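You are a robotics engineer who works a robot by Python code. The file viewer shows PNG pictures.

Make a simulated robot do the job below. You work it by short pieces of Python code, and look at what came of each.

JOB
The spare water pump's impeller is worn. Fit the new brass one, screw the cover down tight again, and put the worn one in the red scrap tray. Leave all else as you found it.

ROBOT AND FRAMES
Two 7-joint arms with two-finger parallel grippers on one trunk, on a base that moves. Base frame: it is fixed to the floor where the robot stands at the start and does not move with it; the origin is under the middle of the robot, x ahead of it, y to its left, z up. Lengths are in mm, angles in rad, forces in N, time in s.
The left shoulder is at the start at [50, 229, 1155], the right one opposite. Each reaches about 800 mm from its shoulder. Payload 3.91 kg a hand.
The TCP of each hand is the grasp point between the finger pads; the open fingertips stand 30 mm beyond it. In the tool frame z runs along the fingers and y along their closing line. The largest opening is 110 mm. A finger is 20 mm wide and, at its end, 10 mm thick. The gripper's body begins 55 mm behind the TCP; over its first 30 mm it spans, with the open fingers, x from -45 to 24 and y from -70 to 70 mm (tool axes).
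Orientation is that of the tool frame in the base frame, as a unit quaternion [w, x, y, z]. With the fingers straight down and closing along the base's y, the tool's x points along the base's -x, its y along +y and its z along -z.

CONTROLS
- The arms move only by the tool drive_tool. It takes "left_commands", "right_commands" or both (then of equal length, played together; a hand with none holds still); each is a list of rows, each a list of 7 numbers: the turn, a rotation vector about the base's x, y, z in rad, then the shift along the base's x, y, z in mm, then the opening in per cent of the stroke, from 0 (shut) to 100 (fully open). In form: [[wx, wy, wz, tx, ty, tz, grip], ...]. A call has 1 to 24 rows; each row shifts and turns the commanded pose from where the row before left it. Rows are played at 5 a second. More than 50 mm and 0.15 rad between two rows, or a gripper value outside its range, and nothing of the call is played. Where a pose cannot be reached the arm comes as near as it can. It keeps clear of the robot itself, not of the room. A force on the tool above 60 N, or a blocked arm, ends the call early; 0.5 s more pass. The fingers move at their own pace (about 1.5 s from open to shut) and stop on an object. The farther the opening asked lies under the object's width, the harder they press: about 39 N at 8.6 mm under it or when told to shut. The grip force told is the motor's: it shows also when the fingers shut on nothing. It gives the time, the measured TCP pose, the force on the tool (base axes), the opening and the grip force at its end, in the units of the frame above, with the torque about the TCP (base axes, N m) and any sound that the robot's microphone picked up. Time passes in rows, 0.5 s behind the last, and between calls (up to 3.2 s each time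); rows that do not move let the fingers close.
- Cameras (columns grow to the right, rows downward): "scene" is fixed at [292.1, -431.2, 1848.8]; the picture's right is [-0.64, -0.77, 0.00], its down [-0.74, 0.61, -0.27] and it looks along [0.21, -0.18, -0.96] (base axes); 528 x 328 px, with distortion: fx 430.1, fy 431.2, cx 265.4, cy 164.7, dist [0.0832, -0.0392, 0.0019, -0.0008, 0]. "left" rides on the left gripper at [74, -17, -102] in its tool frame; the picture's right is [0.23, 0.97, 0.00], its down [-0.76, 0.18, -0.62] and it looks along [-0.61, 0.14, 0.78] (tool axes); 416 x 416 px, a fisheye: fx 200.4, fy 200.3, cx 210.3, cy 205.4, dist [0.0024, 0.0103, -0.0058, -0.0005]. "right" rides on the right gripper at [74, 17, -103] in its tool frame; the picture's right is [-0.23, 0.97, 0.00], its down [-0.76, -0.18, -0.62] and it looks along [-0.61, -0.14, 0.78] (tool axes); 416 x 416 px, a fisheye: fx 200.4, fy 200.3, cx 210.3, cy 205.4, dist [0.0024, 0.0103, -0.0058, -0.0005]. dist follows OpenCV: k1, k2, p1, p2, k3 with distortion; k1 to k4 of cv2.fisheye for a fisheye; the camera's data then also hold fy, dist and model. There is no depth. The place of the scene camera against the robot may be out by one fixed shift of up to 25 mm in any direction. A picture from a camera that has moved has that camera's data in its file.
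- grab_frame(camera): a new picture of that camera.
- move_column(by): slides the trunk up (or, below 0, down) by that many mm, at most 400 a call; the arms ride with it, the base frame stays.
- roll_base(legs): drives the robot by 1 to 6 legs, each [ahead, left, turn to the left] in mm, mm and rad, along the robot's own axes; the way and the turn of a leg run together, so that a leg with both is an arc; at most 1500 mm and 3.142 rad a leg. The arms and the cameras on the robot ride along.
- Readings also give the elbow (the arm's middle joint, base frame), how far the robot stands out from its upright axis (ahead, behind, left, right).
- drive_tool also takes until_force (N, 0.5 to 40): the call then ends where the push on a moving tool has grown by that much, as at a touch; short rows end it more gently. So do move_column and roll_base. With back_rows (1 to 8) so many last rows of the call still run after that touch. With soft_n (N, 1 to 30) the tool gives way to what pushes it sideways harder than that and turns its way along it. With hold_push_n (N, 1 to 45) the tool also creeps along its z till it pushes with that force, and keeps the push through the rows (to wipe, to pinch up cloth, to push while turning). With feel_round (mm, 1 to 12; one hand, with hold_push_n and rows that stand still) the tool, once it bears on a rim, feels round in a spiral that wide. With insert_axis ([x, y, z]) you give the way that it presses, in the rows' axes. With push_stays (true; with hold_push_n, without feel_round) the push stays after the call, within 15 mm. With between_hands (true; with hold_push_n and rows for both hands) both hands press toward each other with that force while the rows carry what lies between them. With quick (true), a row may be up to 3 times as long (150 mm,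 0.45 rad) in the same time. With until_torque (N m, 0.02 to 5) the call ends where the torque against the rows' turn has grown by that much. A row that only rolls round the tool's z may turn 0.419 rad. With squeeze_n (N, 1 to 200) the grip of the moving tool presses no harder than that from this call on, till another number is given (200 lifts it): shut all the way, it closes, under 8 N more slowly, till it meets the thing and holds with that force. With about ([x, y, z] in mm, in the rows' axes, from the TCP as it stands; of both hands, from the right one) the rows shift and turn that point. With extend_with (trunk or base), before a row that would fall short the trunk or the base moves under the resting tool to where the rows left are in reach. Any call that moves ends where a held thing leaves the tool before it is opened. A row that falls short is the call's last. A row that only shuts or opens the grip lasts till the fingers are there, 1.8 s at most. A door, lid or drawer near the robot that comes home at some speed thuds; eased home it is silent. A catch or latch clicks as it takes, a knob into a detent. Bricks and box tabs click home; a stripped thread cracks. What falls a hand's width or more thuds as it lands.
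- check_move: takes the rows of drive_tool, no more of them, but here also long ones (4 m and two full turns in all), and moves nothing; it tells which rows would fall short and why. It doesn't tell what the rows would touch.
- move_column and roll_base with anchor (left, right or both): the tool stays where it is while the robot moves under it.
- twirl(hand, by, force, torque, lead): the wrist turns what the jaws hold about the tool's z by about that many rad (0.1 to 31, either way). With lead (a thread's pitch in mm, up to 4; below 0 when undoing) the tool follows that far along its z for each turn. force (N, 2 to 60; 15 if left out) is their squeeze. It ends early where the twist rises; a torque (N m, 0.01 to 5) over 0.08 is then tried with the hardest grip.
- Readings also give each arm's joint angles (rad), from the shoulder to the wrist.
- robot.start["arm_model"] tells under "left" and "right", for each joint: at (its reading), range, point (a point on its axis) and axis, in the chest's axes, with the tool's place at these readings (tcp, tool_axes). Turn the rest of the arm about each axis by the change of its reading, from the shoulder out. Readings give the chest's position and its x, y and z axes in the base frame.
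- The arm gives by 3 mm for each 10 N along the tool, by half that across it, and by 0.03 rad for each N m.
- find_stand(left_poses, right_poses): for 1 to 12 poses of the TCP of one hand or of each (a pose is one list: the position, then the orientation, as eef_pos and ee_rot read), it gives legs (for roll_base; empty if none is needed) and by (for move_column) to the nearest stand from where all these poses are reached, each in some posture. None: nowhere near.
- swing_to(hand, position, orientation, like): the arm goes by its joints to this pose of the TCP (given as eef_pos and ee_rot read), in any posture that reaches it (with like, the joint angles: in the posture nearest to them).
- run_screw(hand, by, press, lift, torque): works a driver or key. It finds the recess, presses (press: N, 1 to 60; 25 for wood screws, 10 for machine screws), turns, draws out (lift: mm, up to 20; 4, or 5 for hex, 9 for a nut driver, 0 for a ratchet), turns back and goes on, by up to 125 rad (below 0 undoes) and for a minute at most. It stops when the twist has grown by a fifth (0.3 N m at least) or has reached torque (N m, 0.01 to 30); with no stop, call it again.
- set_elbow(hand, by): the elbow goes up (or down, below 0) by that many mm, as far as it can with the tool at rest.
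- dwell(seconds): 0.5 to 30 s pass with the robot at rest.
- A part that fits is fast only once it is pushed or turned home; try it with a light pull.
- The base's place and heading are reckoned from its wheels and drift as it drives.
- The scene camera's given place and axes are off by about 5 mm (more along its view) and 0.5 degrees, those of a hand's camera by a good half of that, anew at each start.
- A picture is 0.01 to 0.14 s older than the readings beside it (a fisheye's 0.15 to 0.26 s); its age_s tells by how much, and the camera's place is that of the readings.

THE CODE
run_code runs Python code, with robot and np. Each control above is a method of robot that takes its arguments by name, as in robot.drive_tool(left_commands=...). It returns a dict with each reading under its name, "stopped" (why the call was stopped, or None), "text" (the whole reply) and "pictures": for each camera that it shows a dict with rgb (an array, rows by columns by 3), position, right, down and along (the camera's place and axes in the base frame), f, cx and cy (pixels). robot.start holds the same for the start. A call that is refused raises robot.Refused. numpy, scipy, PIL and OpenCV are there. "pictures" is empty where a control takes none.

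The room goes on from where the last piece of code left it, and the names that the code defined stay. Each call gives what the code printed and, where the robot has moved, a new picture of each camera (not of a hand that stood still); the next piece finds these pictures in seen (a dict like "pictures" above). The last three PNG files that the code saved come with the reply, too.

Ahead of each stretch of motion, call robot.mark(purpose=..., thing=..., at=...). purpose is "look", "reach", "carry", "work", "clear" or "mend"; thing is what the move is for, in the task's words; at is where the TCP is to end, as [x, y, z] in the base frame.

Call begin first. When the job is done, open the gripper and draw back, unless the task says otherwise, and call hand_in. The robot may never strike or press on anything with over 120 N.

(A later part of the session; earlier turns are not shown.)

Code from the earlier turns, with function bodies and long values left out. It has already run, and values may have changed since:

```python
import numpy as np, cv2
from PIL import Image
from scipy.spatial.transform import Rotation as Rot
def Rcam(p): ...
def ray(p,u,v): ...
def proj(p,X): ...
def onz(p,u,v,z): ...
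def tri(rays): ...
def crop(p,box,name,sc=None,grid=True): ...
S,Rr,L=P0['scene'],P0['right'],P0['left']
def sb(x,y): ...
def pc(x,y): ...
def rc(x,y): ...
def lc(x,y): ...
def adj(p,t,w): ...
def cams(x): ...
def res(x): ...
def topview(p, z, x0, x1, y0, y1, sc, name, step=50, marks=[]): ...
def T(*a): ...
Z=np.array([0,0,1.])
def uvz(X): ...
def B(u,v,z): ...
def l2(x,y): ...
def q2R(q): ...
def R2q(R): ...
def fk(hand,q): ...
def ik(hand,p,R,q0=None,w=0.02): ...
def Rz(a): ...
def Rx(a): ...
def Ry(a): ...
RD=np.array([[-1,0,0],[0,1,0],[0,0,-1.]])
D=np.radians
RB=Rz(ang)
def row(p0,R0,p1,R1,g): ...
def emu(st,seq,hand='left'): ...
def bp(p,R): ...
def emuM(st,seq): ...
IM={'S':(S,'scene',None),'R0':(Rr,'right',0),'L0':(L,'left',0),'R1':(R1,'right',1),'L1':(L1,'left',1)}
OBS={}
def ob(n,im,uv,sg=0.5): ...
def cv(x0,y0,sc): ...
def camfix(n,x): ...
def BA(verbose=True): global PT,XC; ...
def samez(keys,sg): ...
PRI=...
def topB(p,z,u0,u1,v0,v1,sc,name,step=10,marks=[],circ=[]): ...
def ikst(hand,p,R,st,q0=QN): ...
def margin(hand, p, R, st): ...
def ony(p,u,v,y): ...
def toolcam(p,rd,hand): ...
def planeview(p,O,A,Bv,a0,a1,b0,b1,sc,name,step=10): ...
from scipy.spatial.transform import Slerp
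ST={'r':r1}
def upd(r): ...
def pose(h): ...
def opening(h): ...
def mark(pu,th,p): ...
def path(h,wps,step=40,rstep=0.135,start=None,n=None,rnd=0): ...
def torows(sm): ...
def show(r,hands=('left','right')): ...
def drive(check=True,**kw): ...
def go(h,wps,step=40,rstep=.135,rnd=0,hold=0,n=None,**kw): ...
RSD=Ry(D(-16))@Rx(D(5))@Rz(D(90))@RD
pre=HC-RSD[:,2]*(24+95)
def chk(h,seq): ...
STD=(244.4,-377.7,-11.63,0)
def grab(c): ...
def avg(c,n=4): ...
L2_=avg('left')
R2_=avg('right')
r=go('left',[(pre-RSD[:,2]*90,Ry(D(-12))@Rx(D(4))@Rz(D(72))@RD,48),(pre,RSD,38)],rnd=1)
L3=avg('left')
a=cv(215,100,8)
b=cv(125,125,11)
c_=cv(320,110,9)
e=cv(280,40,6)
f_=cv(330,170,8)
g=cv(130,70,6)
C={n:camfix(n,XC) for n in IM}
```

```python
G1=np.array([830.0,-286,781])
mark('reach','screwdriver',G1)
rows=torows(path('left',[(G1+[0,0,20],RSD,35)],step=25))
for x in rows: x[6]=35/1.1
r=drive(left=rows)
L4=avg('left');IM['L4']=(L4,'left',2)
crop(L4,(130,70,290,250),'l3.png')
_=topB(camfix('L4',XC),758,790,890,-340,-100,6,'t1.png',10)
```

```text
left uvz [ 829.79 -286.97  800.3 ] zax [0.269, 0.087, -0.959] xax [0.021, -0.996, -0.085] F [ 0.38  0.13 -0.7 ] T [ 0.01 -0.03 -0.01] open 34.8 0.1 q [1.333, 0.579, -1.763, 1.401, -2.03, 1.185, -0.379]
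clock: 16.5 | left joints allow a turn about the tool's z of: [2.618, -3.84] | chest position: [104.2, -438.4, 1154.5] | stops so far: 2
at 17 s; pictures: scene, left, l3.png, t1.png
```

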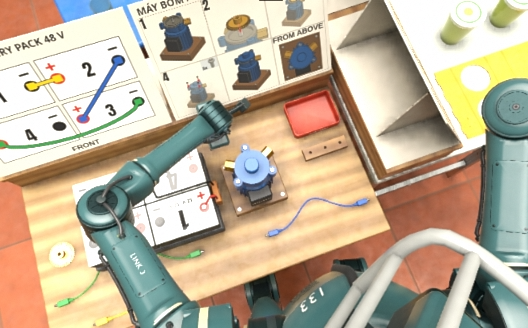

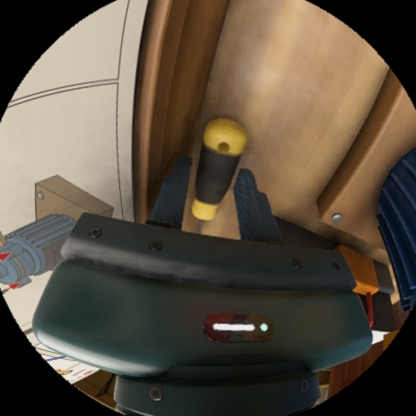

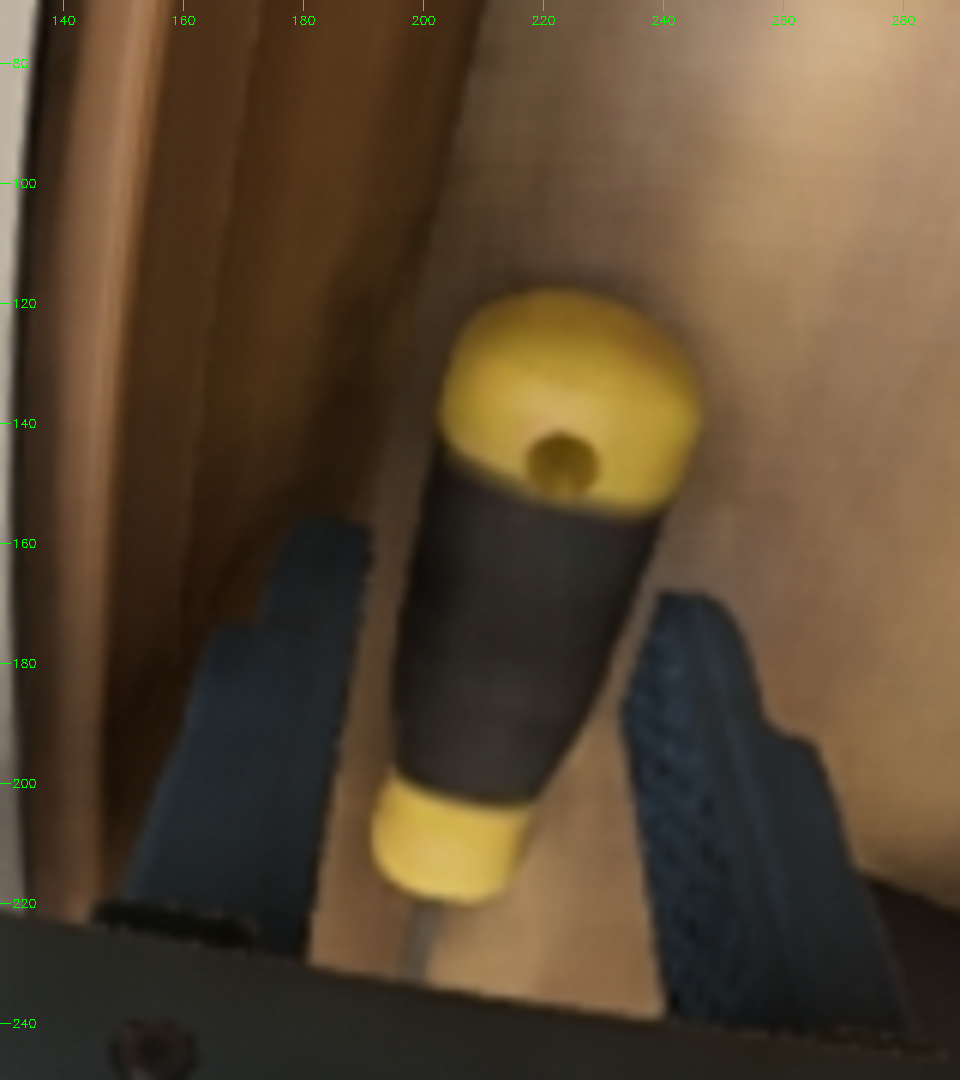

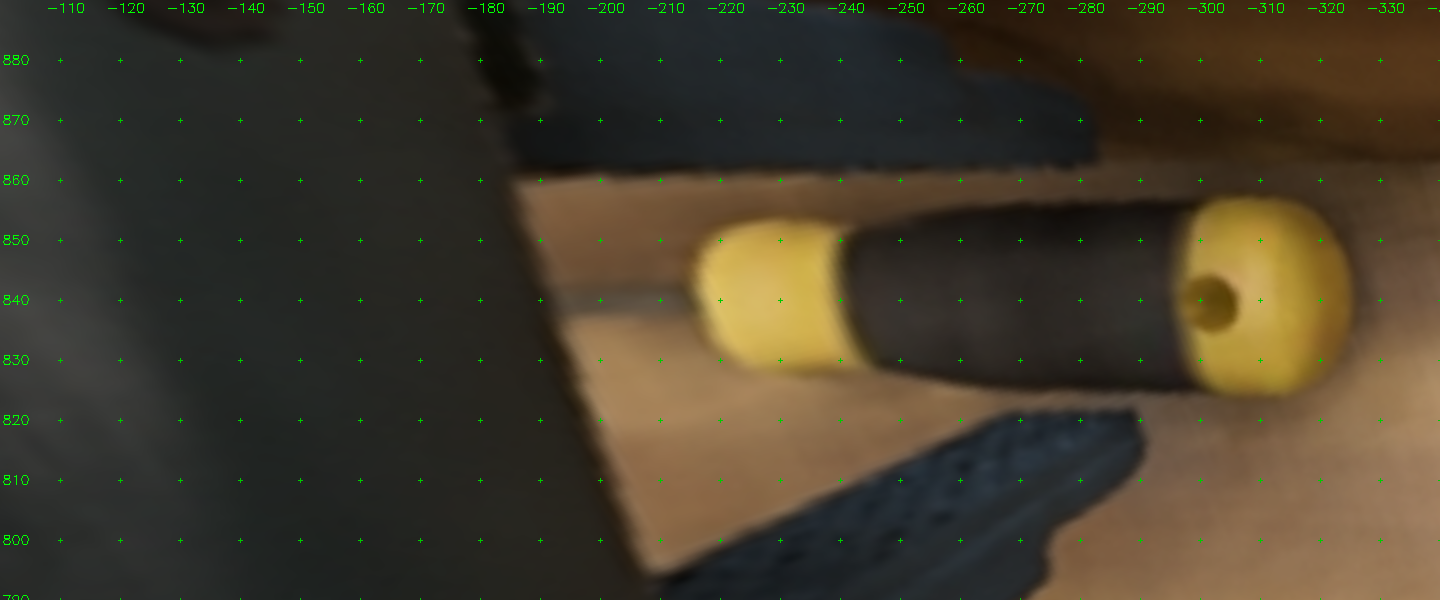

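```python
p,R=pose('left')
r=go('left',[(p+[0.2,0,-21],R,None)],n=7,until_force=6)
L5=avg('left',2);crop(L5,(130,70,290,250),'l3.png')
```

```text
left uvz [ 831.2  -286.15  779.  ] zax [0.272, 0.088, -0.958] xax [0.022, -0.996, -0.085] F [-0.35  0.09  0.1 ] T [ 0.02 -0.05  0.02] open 35.1 0.4 q [1.295, 0.562, -1.772, 1.361, -2.053, 1.147, -0.379]
clock: 18.3 | left joints allow a turn about the tool's z of: [2.618, -3.84] | chest position: [104.2, -438.4, 1154.5] | stops so far: 2
at 18 s; pictures: scene, left, l3.png
```

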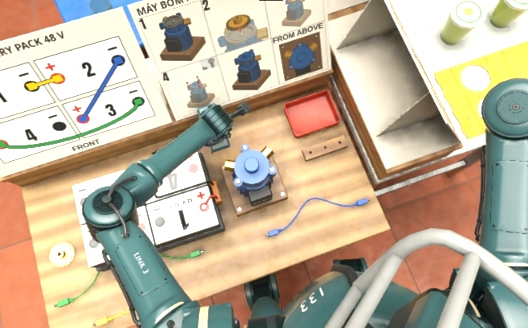

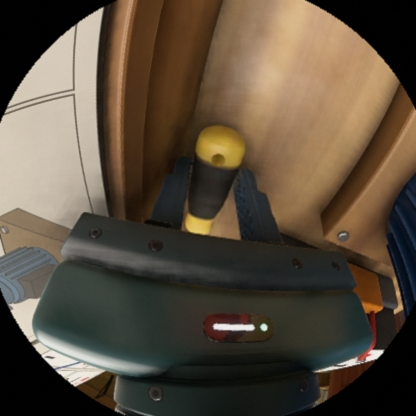

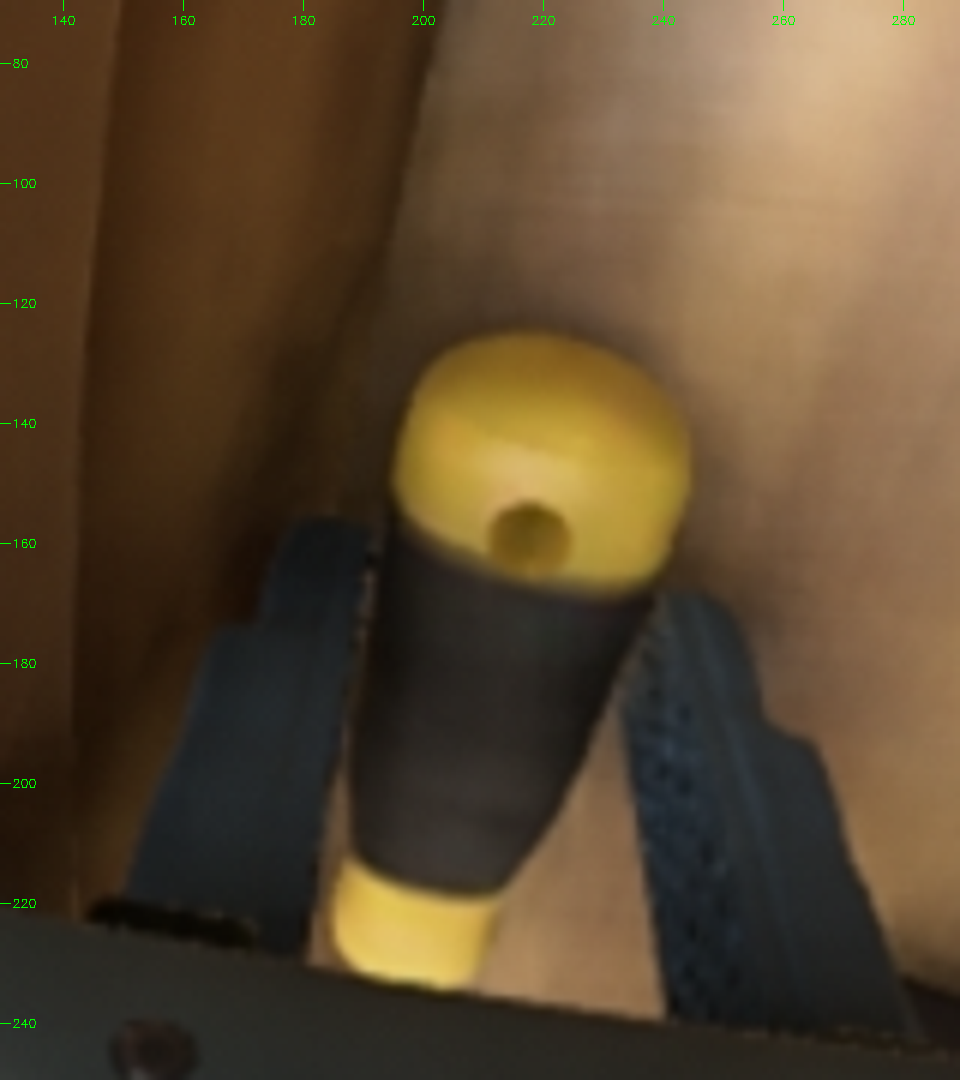

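```python
p,R=pose('left')
r=go('left',[(p+[-0.8,0,-4],R,None)],n=4,until_force=2.5)
```

```text
left uvz [ 828.86 -286.45  776.7 ] zax [0.271, 0.088, -0.958] xax [0.021, -0.996, -0.085] F [-0.4  -0.36  0.  ] T [ 0.    0.02 -0.03] open 35.0 0.0 q [1.293, 0.56, -1.773, 1.363, -2.054, 1.147, -0.375]
clock: 19.6 | left joints allow a turn about the tool's z of: [2.618, -3.84] | chest position: [104.2, -438.4, 1154.4] | stops so far: 2 | stopped in row 4 (left hand): the force on the tool changed by as much as was asked; the commanded pose now lies on the row's line, as far along as the tool got
at 20 s; pictures: scene
```

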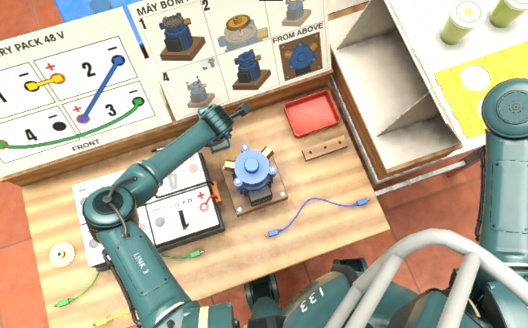

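```python
def grip(h,w,hold=0,**kw):
    return drive(check=False,**{h:[[0]*6+[float(np.clip(w/1.1,0,100))]]*(1+hold)},**kw)
r=grip('left',0)
GSD=pose('left');L6=avg('left',2)
if 24<opening('left')<34:
    p,R=GSD
    tg=p+[-22,-4,125]
    mark('carry','screwdriver',tg)
    r=go('left',[(p+[-3,0,18],R,0),(p+[-14,-3,70],R,0),(tg,R,0)],step=25,rnd=1,hold=2)
L7=avg('left');r7=r
crop(L6,(130,70,290,250),'l3.png');crop(L7,(130,70,290,250),'l4.png')
```

```text
left uvz [ 829.19 -285.27  778.6 ] zax [0.269, 0.087, -0.959] xax [0.021, -0.996, -0.085] F [ 0.36 -0.72  0.6 ] T [0.   0.02 0.01] open 32.3 38.8 q [1.293, 0.562, -1.772, 1.363, -2.053, 1.145, -0.377]
clock: 20.1 | left_mean force: [0.27, -0.47, 0.0] | right_mean force: [-0.06, 0.35, 0.01] | left joints allow a turn about the tool's z of: [2.618, -3.84] | chest position: [104.2, -438.4, 1154.5] | stops so far: 2
left uvz [ 807.42 -288.53  902.6 ] zax [0.269, 0.087, -0.959] xax [0.022, -0.996, -0.085] F [-0.43 -0.58 -0.9 ] T [-0.08 -0.02 -0.02] open 32.5 39.6 q [1.494, 0.675, -1.681, 1.639, -1.934, 1.4, -0.339]
clock: 22.0 | left_mean force: [-0.35, 0.12, -0.87] | right_mean force: [0.17, -0.16, -0.16] | left joints allow a turn about the tool's z of: [2.618, -3.491] | chest position: [104.3, -438.4, 1154.4] | stops so far: 2
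at 22 s; pictures: scene, left, l3.png, l4.png
```

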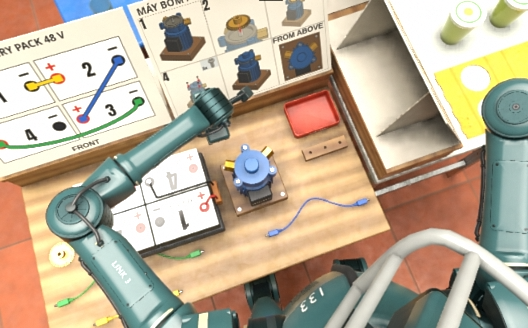

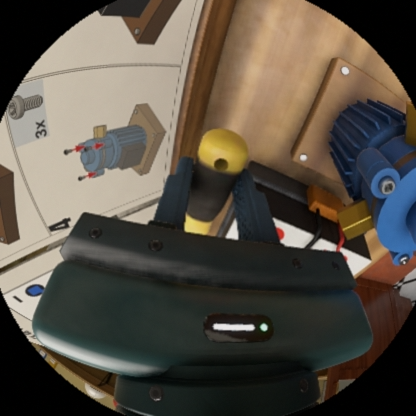

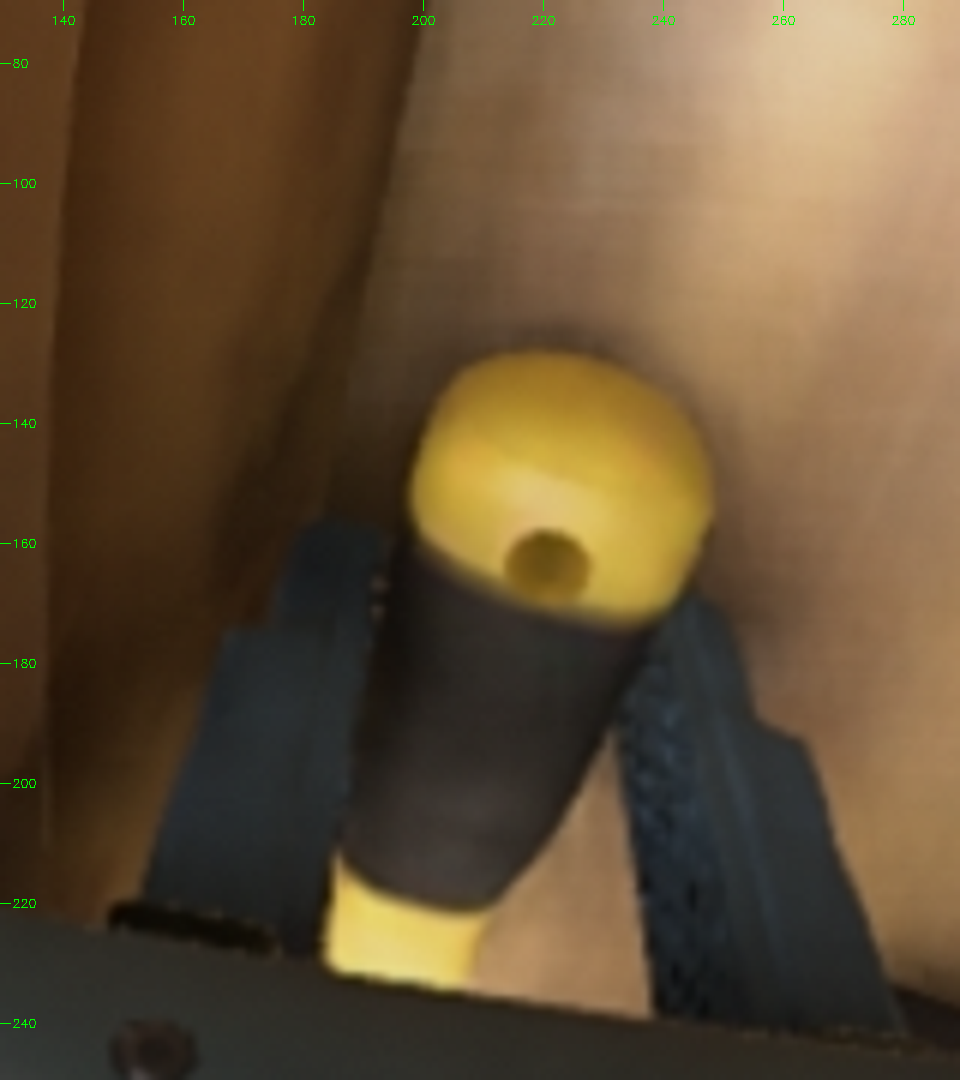

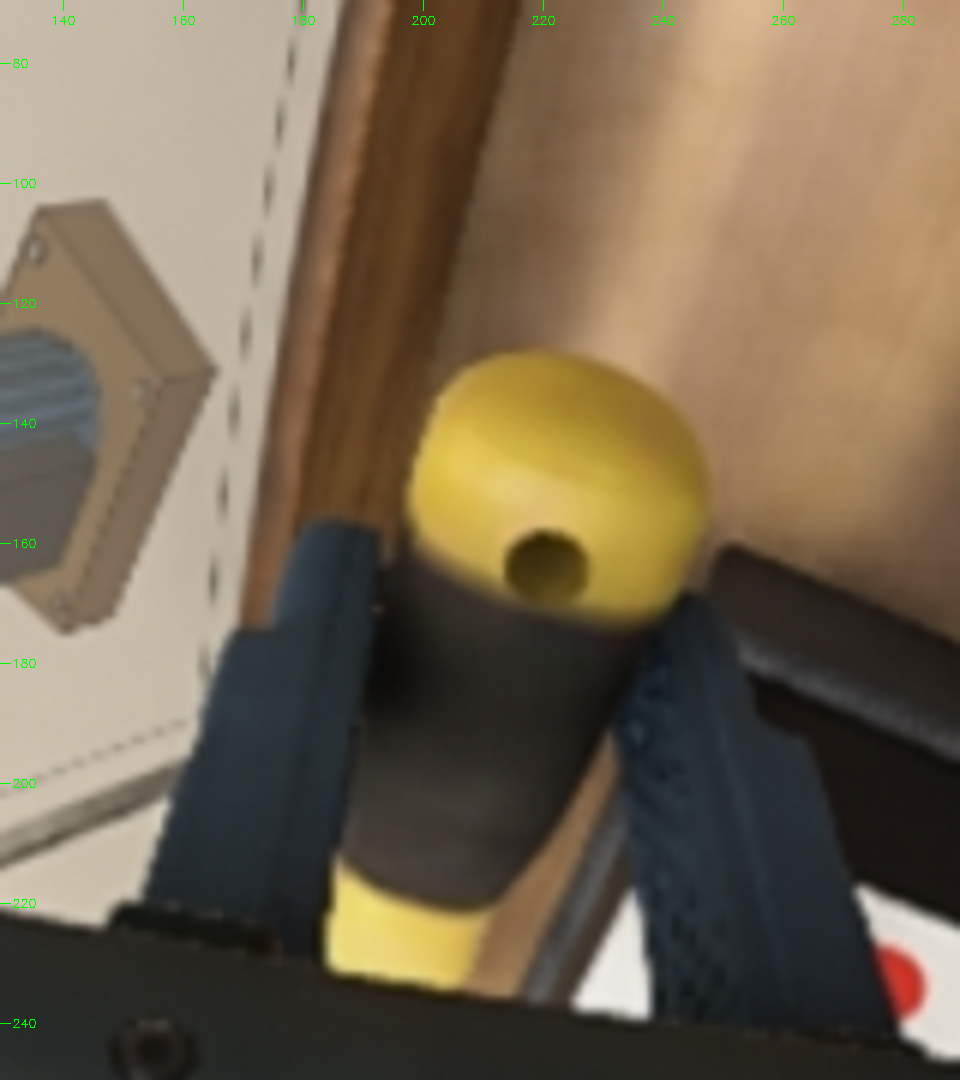

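```python
# simple room model (bench frame) for clearance checks
def sdbox(P,lo,hi):
    lo=np.array(lo,float);hi=np.array(hi,float);q=np.abs(P-(lo+hi)/2)-(hi-lo)/2
    return np.linalg.norm(np.maximum(q,0),axis=1)+np.minimum(q.max(1),0)
def sdcyl(P,c,rad,z1):
    q=np.stack([np.hypot(P[:,0]-c[0],P[:,1]-c[1])-rad,P[:,2]-z1],1)
    return np.linalg.norm(np.maximum(q,0),axis=1)+np.minimum(q.max(1),0)
PC=np.array([672.4,-346.3]);ZT=741
def room(P):
    d={'table':sdbox(P,(441,-634,700),(880,220,ZT)),'bat':sdbox(P,(584,-239,700),(790,75,840)),'pump':np.minimum(sdcyl(P,PC,58,911),sdcyl(P,PC,15,925)),
       'port':sdcyl(P,PC,70,893),'rail':sdbox(P,(865,-634,700),(890,220,825)),'poster':np.where(P[:,2]>820,(869.5+(P[:,2]-835)*.54-P[:,0])*.88,999),'box':sdbox(P,(560,-860,700),(1000,-660,900))}
    return d
GP=np.array([(x,y,z) for x in(-45,-10,24) for y in(-54,0,54) for z in(-55,-100)]+[(74+a_,b_,-102+c) for a_ in(-18,18) for b_ in(-35,0,35) for c in(-18,18)]+[(x,y,z) for x in(-38,38) for y in(-38,38) for z in(-140,-190)],float)
def clear(sm,extra=None):
    best={}
    for i,(p,R,w) in enumerate(sm):
        F=np.array([(x,sg*(w/2+t),z) for x in(-10,10) for sg in(-1,1) for t,z in((0,30),(10,30),(15,3))])
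        for nm,Q in(('hand',np.r_[GP,F]),('load',extra)):
            if Q is None: continue
            for k,v in room(Q@R.T+p).items():
                if v.min()<best.get((nm,k),(60,))[0]: best[(nm,k)]=(round(v.min(),1),i)
    return best
pg,Rg=GSD;pg=np.array([829,-286,777.5])
tL=Rg.T@np.array([0.02,0.998,-0.055]);tL[1]=0;tL/=np.linalg.norm(tL)
cL=Rg.T@(np.array([836,-284,757])-pg);cL[1]=0;print(tL,cL)
SDL=np.array([cL+tL*k for k in np.arange(-38,166,12)])
pit=np.arctan2(tL[2],-tL[0]);phi=D(80)
hz=np.array([np.cos(phi),-np.sin(phi),0]);zl=hz*np.cos(pit)-Z*np.sin(pit);xl=hz*np.sin(pit)+Z*np.cos(pit)
RHL=np.array([xl,np.cross(zl,xl),zl]).T;print(RHL@tL)
HO=np.array([590,-435,1020.]);PHL=HO-RHL@cL
RHR=Rz(D(10))@RD;PRE_R=HO+[0,0,38+30+35]
p,R=pose('left');sl=Slerp([0,1],Rot.from_matrix([R,RHL]))
WL=[((770,-285,975),sl(.1).as_matrix(),0),((650,-300,1035),sl(.5).as_matrix(),0),((590,-360,1025),sl(.85).as_matrix(),0),(PHL,RHL,0)]
sm=path('left',WL,rnd=2);print(len(sm),clear([(a_,b_,32) for a_,b_,c in sm],SDL))
print(robot.check_move(left_commands=torows(sm))['text'])
q=np.array(ST['r']['left_joint angles'])
for a_,b_,c in sm[::3]+[sm[-1]]:
    q,e_,er=ikst('left',a_,b_,STD,q);print(q,round(e_,1))
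qR,e_,er=ikst('right',PRE_R,RHR,STD,[1.7,.4,-1.45,2,-1.4,1.8,-1.5]);print('R',qR,e_)
q0=np.array(ST['r']['right_joint angles'])
for t in np.linspace(0,1,9):
    a_,b_,P_=fk('right',q0+(qR-q0)*t);print(Rz(D(STD[2]))@a_+[STD[0],STD[1],1155],(Rz(D(STD[2]))@b_)[:,2],'elbow',Rz(D(STD[2]))@P_[3]+[STD[0],STD[1],1155])
```

```text
[-0.99  0.    0.15] [-0.11  0.   21.72]
[-0.  0. -1.]
15 {('hand', 'bat'): (np.float64(46.1), 0), ('hand', 'pump'): (np.float64(32.4), 0), ('hand', 'port'): (np.float64(39.1), 2), ('hand', 'poster'): (np.float64(46.7), 0), ('load', 'bat'): (np.float64(42.2), 0), ('load', 'pump'): (np.float64(7.5), 11), ('load', 'port'): (np.float64(-3.2), 11)}
every row is in reach
[ 1.49  0.68 -1.68  1.64 -1.93  1.4  -0.34] 0.0
[ 1.57  0.86 -1.56  1.91 -1.79  1.4  -0.27] 0.0
[ 1.54  1.13 -1.44  2.22 -1.63  1.14 -0.19] 0.0
[ 1.43  1.31 -1.43  2.43 -1.62  0.72 -0.14] 0.0
[ 1.08  1.25 -1.37  2.46 -1.9   0.28 -0.  ] 5.3
[ 0.66  1.04 -1.05  2.44 -2.3   0.27  0.22] 0.0
R [ 1.78  0.21 -1.28  1.77 -1.29  1.85 -1.89] 9.506343156201694e-05
[ 278.76 -874.72 1127.87] [ 0. -0. -1.] elbow [ 525.57 -723.19 1236.8 ]
[ 242.25 -834.26 1202.76] [-0.24  0.01 -0.97] elbow [ 524.62 -722.94 1240.27]
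[ 226.4  -767.66 1272.16] [-0.43  0.06 -0.9 ] elbow [ 524.39 -721.69 1242.6 ]
[ 237.24 -680.67 1323.3 ] [-0.54  0.16 -0.83] elbow [ 524.82 -719.84 1243.51]
[ 276.55 -585.37 1344.7 ] [-0.56  0.27 -0.79] elbow [ 525.8  -717.84 1242.86]
[ 340.88 -498.32 1329.95] [-0.48  0.35 -0.8 ] elbow [ 527.14 -716.14 1240.6 ]
[ 422.03 -436.75 1280.47] [-0.34  0.35 -0.87] elbow [ 528.63 -715.15 1236.83]
[ 508.82 -413.91 1206.11] [-0.16  0.24 -0.96] elbow [ 530.01 -715.24 1231.79]
[ 590. -435. 1123.] [-0.  0. -1.] elbow [ 531.05 -716.66 1225.8 ]
at 22 s; pictures: scene
```

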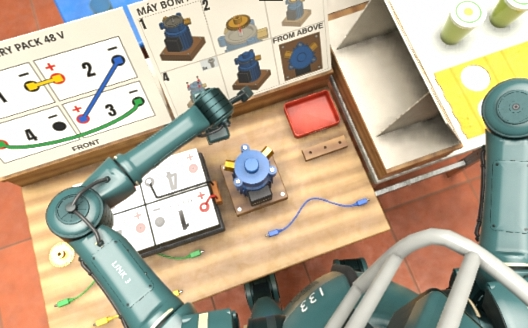

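```python
phi=D(84)
hz=np.array([np.cos(phi),-np.sin(phi),0]);zl=hz*np.cos(pit)-Z*np.sin(pit);xl=hz*np.sin(pit)+Z*np.cos(pit)
RHL=np.array([xl,np.cross(zl,xl),zl]).T
HO=np.array([595,-470,1055.]);PHL=HO-RHL@cL
RHR=Rz(D(6))@RD;PRE_R=HO+[0,0,38+30+30]
p,R=pose('left');sl=Slerp([0,1],Rot.from_matrix([R,RHL]))
WL=[((775,-290,985),sl(.08).as_matrix(),0),((680,-325,1050),sl(.36).as_matrix(),0),((612,-400,1065),sl(.72).as_matrix(),0),(PHL,RHL,0)]
sm=path('left',WL,rnd=2);print(len(sm),clear([(a_,b_,32) for a_,b_,c in sm],SDL))
print(robot.check_move(left_commands=torows(sm))['text'])
q=np.array(ST['r']['left_joint angles'])
for a_,b_,c in sm[::3]+[sm[-1]]:
    q,e_,er=ikst('left',a_,b_,STD,q);print(q,round(e_,1),a_+b_@(cL-38*tL))
qR,e_,er=ikst('right',PRE_R,RHR,STD,[1.75,.3,-1.4,1.9,-1.35,1.85,-1.7]);print('R',qR,e_)
```

```text
15 {('hand', 'bat'): (np.float64(46.1), 0), ('hand', 'pump'): (np.float64(32.4), 0), ('hand', 'port'): (np.float64(43.4), 1), ('hand', 'poster'): (np.float64(46.7), 0), ('load', 'bat'): (np.float64(42.2), 0), ('load', 'pump'): (np.float64(1.0), 10), ('load', 'port'): (np.float64(13.9), 11)}
every row is in reach
[ 1.49  0.68 -1.68  1.64 -1.93  1.4  -0.34] 0.0 [ 812.59 -324.45  883.88]
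[ 1.6   0.81 -1.56  1.87 -1.78  1.46 -0.28] 0.0 [ 768.7  -333.76  971.01]
[ 1.59  0.99 -1.4   2.17 -1.59  1.24 -0.13] 0.0 [ 689.1  -367.73 1045.32]
[ 1.46  1.05 -1.33  2.35 -1.65  0.87  0.03] 0.0 [ 634.79 -414.58 1077.65]
[ 1.16  1.01 -1.26  2.41 -1.99  0.48  0.21] 0.0 [ 603.99 -453.39 1091.34]
[ 0.93  0.93 -1.17  2.39 -2.2   0.33  0.28] 0.0 [ 595. -470. 1093.]
R [ 1.83  0.29 -1.25  1.76 -1.23  1.9  -1.89] 5.019422235874874e-05
at 22 s; pictures: scene
```

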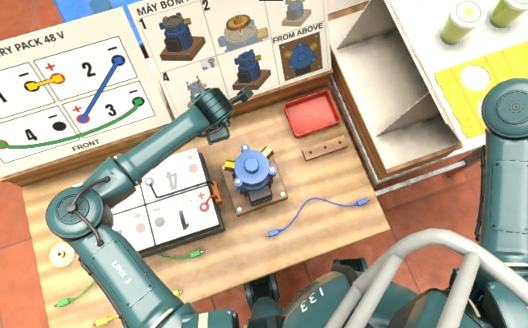

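```python
HO=np.array([590,-475,1060.]);PHL=HO-RHL@cL;PRE_R=HO+[0,0,38+30+28]
WL=[((775,-295,990),sl(.06).as_matrix(),0),((680,-360,1065),sl(.27).as_matrix(),0),((600,-435,1075),sl(.55).as_matrix(),0),(PHL,RHL,0)]
sm=path('left',WL,rnd=2);print(len(sm),clear([(a_,b_,32) for a_,b_,c in sm],SDL))
print(robot.check_move(left_commands=torows(sm))['text'])
q=np.array(ST['r']['left_joint angles'])
for a_,b_,c in sm[::2]+[sm[-1]]:
    q,e_,er=ikst('left',a_,b_,STD,q);print(q,round(e_,1),a_+b_@(cL-38*tL),a_+b_@(cL+165*tL),'cam',a_+b_@np.array([74,-17,-102]))
qR,e_,er=ikst('right',PRE_R,RHR,STD,[1.75,.3,-1.4,1.9,-1.35,1.85,-1.7]);print('R',qR,e_)
```

```text
16 {('hand', 'bat'): (np.float64(46.1), 0), ('hand', 'pump'): (np.float64(32.4), 0), ('hand', 'port'): (np.float64(43.6), 1), ('hand', 'poster'): (np.float64(46.7), 0), ('load', 'bat'): (np.float64(42.2), 0), ('load', 'pump'): (np.float64(20.7), 10), ('load', 'port'): (np.float64(29.9), 11)}
every row is in reach
[ 1.49  0.68 -1.68  1.64 -1.93  1.4  -0.34] 0.0 [ 812.59 -324.45  883.88] [ 816.17 -121.8   872.63] cam [ 797.96 -371.19  998.75]
[ 1.57  0.73 -1.62  1.77 -1.84  1.47 -0.3 ] 0.0 [ 789.51 -331.58  941.48] [ 793.94 -129.94  918.45] cam [ 775.31 -371.5  1058.95]
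[ 1.64  0.78 -1.51  1.92 -1.71  1.49 -0.2 ] 0.0 [ 746.4  -356.85 1003.22] [ 752.58 -160.45  952.24] cam [ 733.42 -379.84 1125.27]
[ 1.66  0.79 -1.41  2.08 -1.62  1.42 -0.03] 0.0 [ 691.76 -396.74 1049.57] [ 699.57 -213.15  963.3 ] cam [ 680.74 -396.74 1173.96]
[ 1.6   0.79 -1.33  2.24 -1.66  1.23  0.16] 0.0 [ 639.81 -440.69 1076.23] [ 648.52 -285.21  946.  ] cam [ 632.08 -408.9  1196.74]
[ 1.48  0.81 -1.29  2.36 -1.83  1.    0.32] 0.0 [ 605.33 -470.39 1089.25] [ 613.22 -355.13  922.32] cam [ 601.5  -407.68 1197.17]
[ 1.28  0.88 -1.26  2.41 -2.02  0.72  0.35] 0.0 [ 595.79 -476.   1094.91] [ 601.13 -409.21  903.28] cam [ 596.07 -386.91 1182.42]
[ 1.03  0.91 -1.21  2.41 -2.22  0.42  0.36] 0.0 [ 591.57 -474.74 1098.1 ] [ 592.8  -461.15  895.56] cam [ 595.85 -365.72 1158.85]
[ 0.96  0.91 -1.19  2.4  -2.27  0.35  0.36] 0.0 [ 590. -475. 1098.] [ 590. -475.  895.] cam [ 595.24 -362.19 1151.29]
R [ 1.84  0.31 -1.24  1.78 -1.22  1.91 -1.88] 4.6583145868088005e-05
at 22 s; pictures: scene
```

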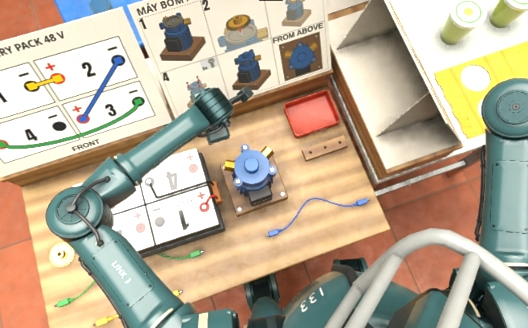

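```python
SW=PRE_R+np.array([-10,-110,0])
qR,e_,er=ikst('right',SW,RHR,STD,[1.75,.5,-1.35,1.9,-1.3,1.85,-1.7]);print(qR,e_)
mark('reach','screwdriver',PRE_R)
try:
    r=upd(robot.swing_to(hand='right',position=[float(x) for x in RB@SW],orientation=[float(x) for x in R2q(RB@RHR)],like=[float(x) for x in qR]));show(r)
except robot.Refused as ex: print('refused',ex)
```

```text
[ 1.82  0.65 -1.23  1.91 -1.19  1.96 -2.08] 6.546713527684601e-05
left uvz [ 808.22 -288.99  903.4 ] zax [0.271, 0.086, -0.959] xax [0.019, -0.996, -0.084] F [-0.08 -0.98 -1.  ] T [-0.06 -0.   -0.01] open 32.5 38.6 q [1.492, 0.674, -1.682, 1.635, -1.936, 1.396, -0.339]
right uvz [ 579.55 -585.1  1156.6 ] zax [0.002, 0.0, -1.0] xax [-0.995, -0.102, -0.002] F [0.14 0.79 0.7 ] T [ 0.04 -0.03  0.01] open 110.2 0.0 q [1.874, 0.661, -1.288, 1.913, -1.166, 1.915, -2.089]
clock: 28.8 | chest position: [104.3, -438.6, 1156.2] | stops so far: 2
at 29 s; pictures: scene, right
```

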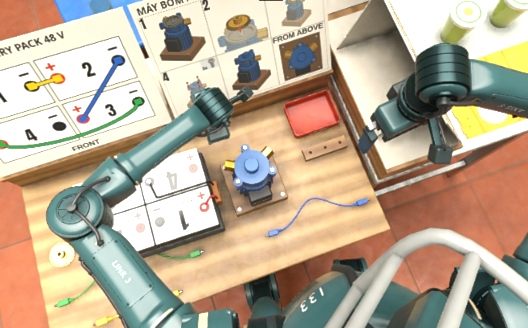

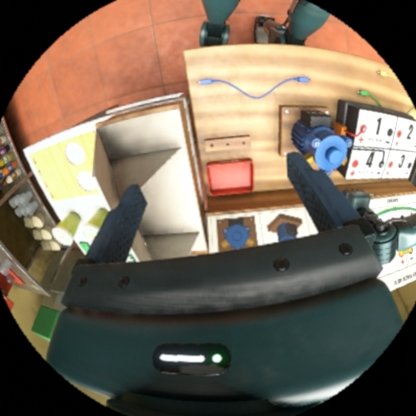

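```python
R3=avg('right');rR3=ST['r'];S3=avg('scene')
sm=path('left',WL,rnd=2);lr=torows(sm)
rr=torows(path('right',[(PRE_R,RHR,50)],step=25))
n=len(lr)+2
lr+=[[0]*6+[0]]*2
k=n-len(rr)
rr=[[0]*6+[100-(100-50/1.1)*min(1,max(0,(i-k+7)/6))] for i in range(k)]+[x[:6]+[50/1.1] for x in rr]
print(n,k)
mark('carry','screwdriver',PHL)
r=drive(left=lr,right=rr)
R4=avg('right');L8=avg('left');S4=avg('scene');r8=r
crop(R4,(130,70,310,260),'r.png');crop(L8,(110,20,330,260),'l.png');crop(S4,(250,110,420,260),'s.png')
```

```text
17 11
left uvz [ 587.94 -454.51 1063.4 ] zax [0.104, -0.984, -0.146] xax [0.026, -0.145, 0.989] F [ 0.52 -0.56 -1.1 ] T [ 0.03  0.   -0.01] open 32.0 38.9 q [0.984, 0.909, -1.216, 2.402, -2.316, 0.347, 0.424]
right uvz [ 591.49 -473.52 1153.2 ] zax [-0.003, -0.005, -1.0] xax [-0.994, -0.108, 0.004] F [-0.4  -0.67  0.4 ] T [-0.01  0.02 -0.02] open 50.1 0.0 q [1.997, 0.342, -1.431, 1.777, -1.11, 1.756, -1.948]
clock: 32.5 | left joints allow a turn about the tool's z of: [4.014, -3.491] | right joints allow a turn about the tool's z of: [5.76, -1.047] | chest position: [104.4, -438.6, 1156.2] | stops so far: 2
at 33 s; pictures: scene, right, left, r.png, l.png, s.png
```

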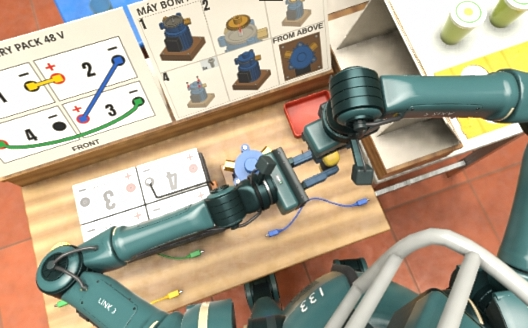

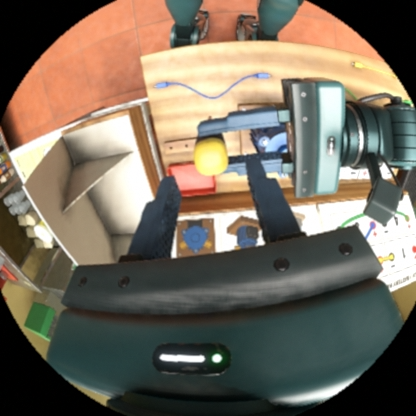

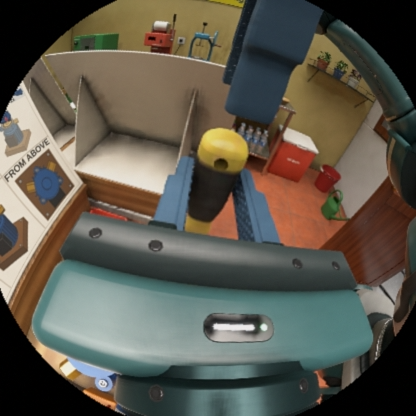

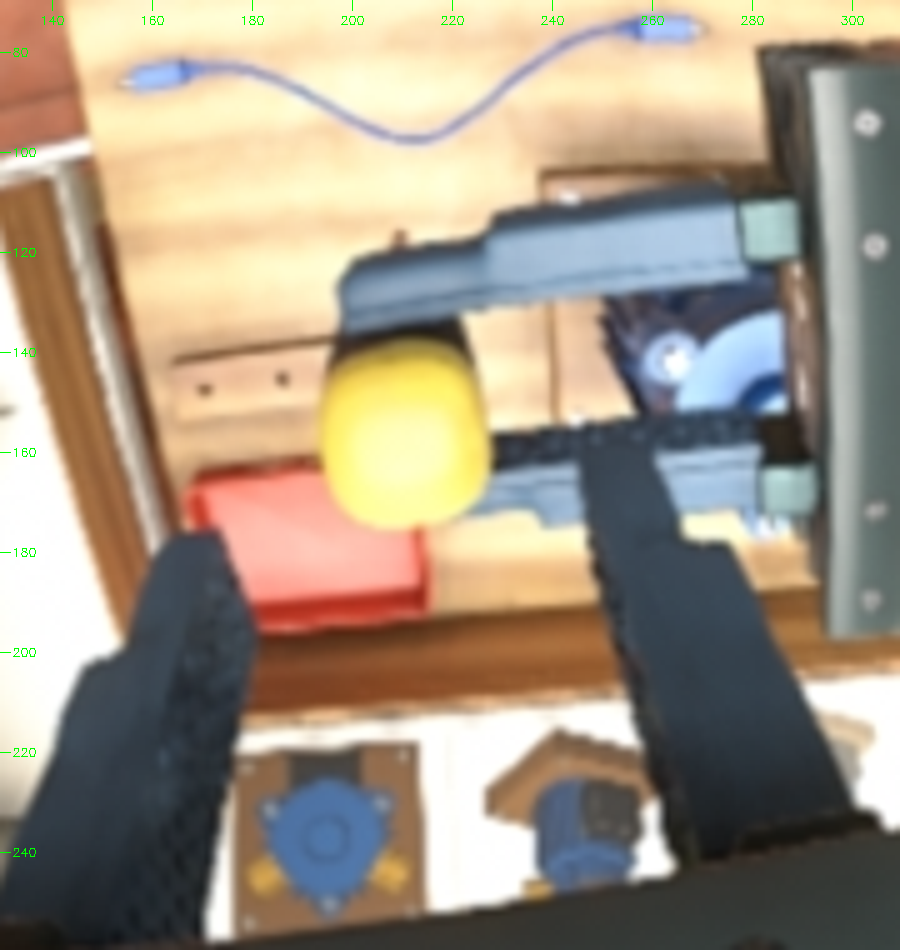

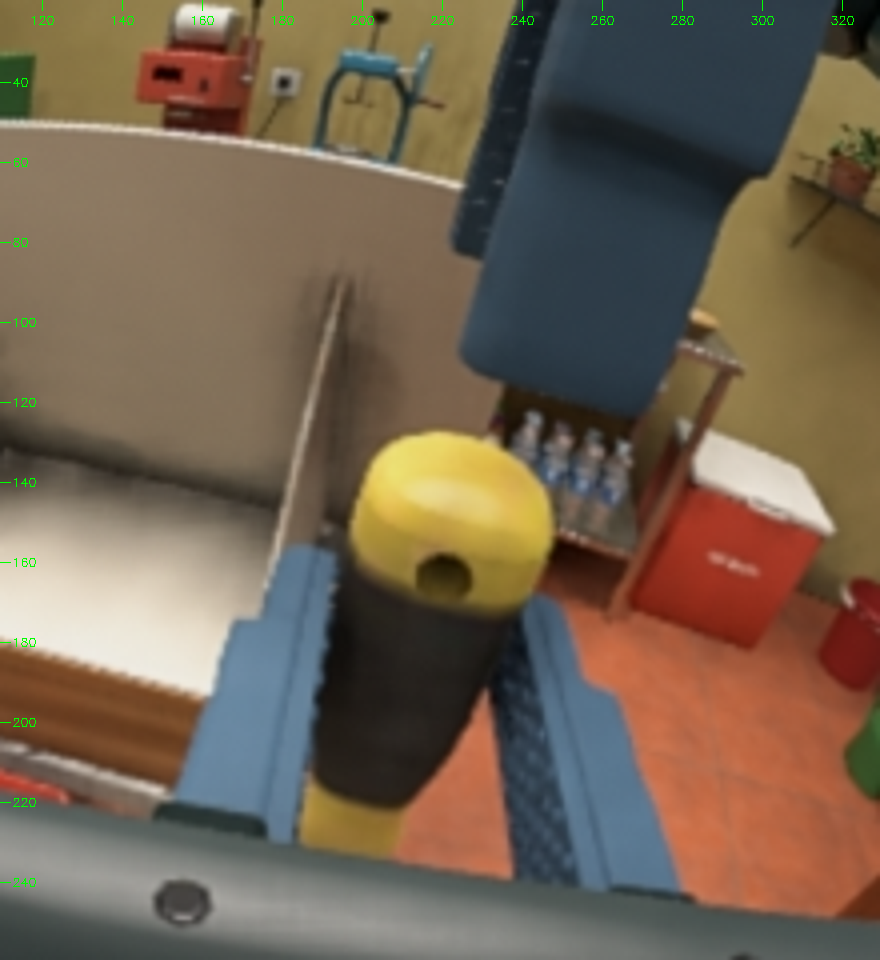

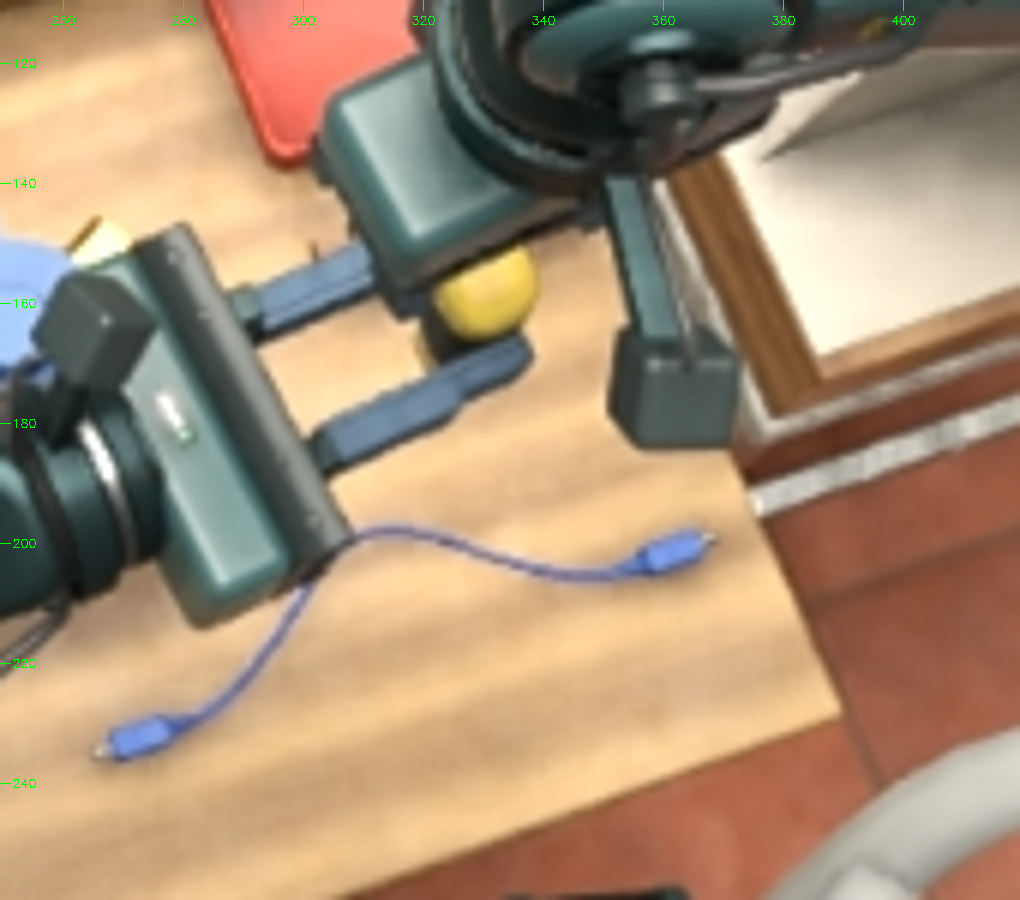

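```python
def bright(p,gm=.55):
    q=dict(p);q['rgb']=(255*(p['rgb']/255.)**gm).astype(np.uint8);return q
crop(bright(L8,.8),(40,200,380,416),'l.png',sc=4);crop(bright(R4),(40,200,400,416),'r.png',sc=4)
a1=np.array(Image.fromarray(bright(L2_,.7)['rgb']).crop((110,135,170,195)).resize((600,600),Image.BICUBIC))
a2=np.array(Image.fromarray(bright(L,.7)['rgb']).crop((260,165,320,225)).resize((600,600),Image.BICUBIC))
a3=np.array(Image.fromarray(bright(Rr,.7)['rgb']).crop((105,170,165,230)).resize((600,600),Image.BICUBIC))
a4=np.array(Image.fromarray(bright(Rr,.7)['rgb']).crop((270,140,330,200)).resize((600,600),Image.BICUBIC))
Image.fromarray(np.vstack([np.hstack([a1,a2]),np.hstack([a3,a4])])).save('f.png')
```

```text
at 33 s; pictures: l.png, r.png, f.png
```

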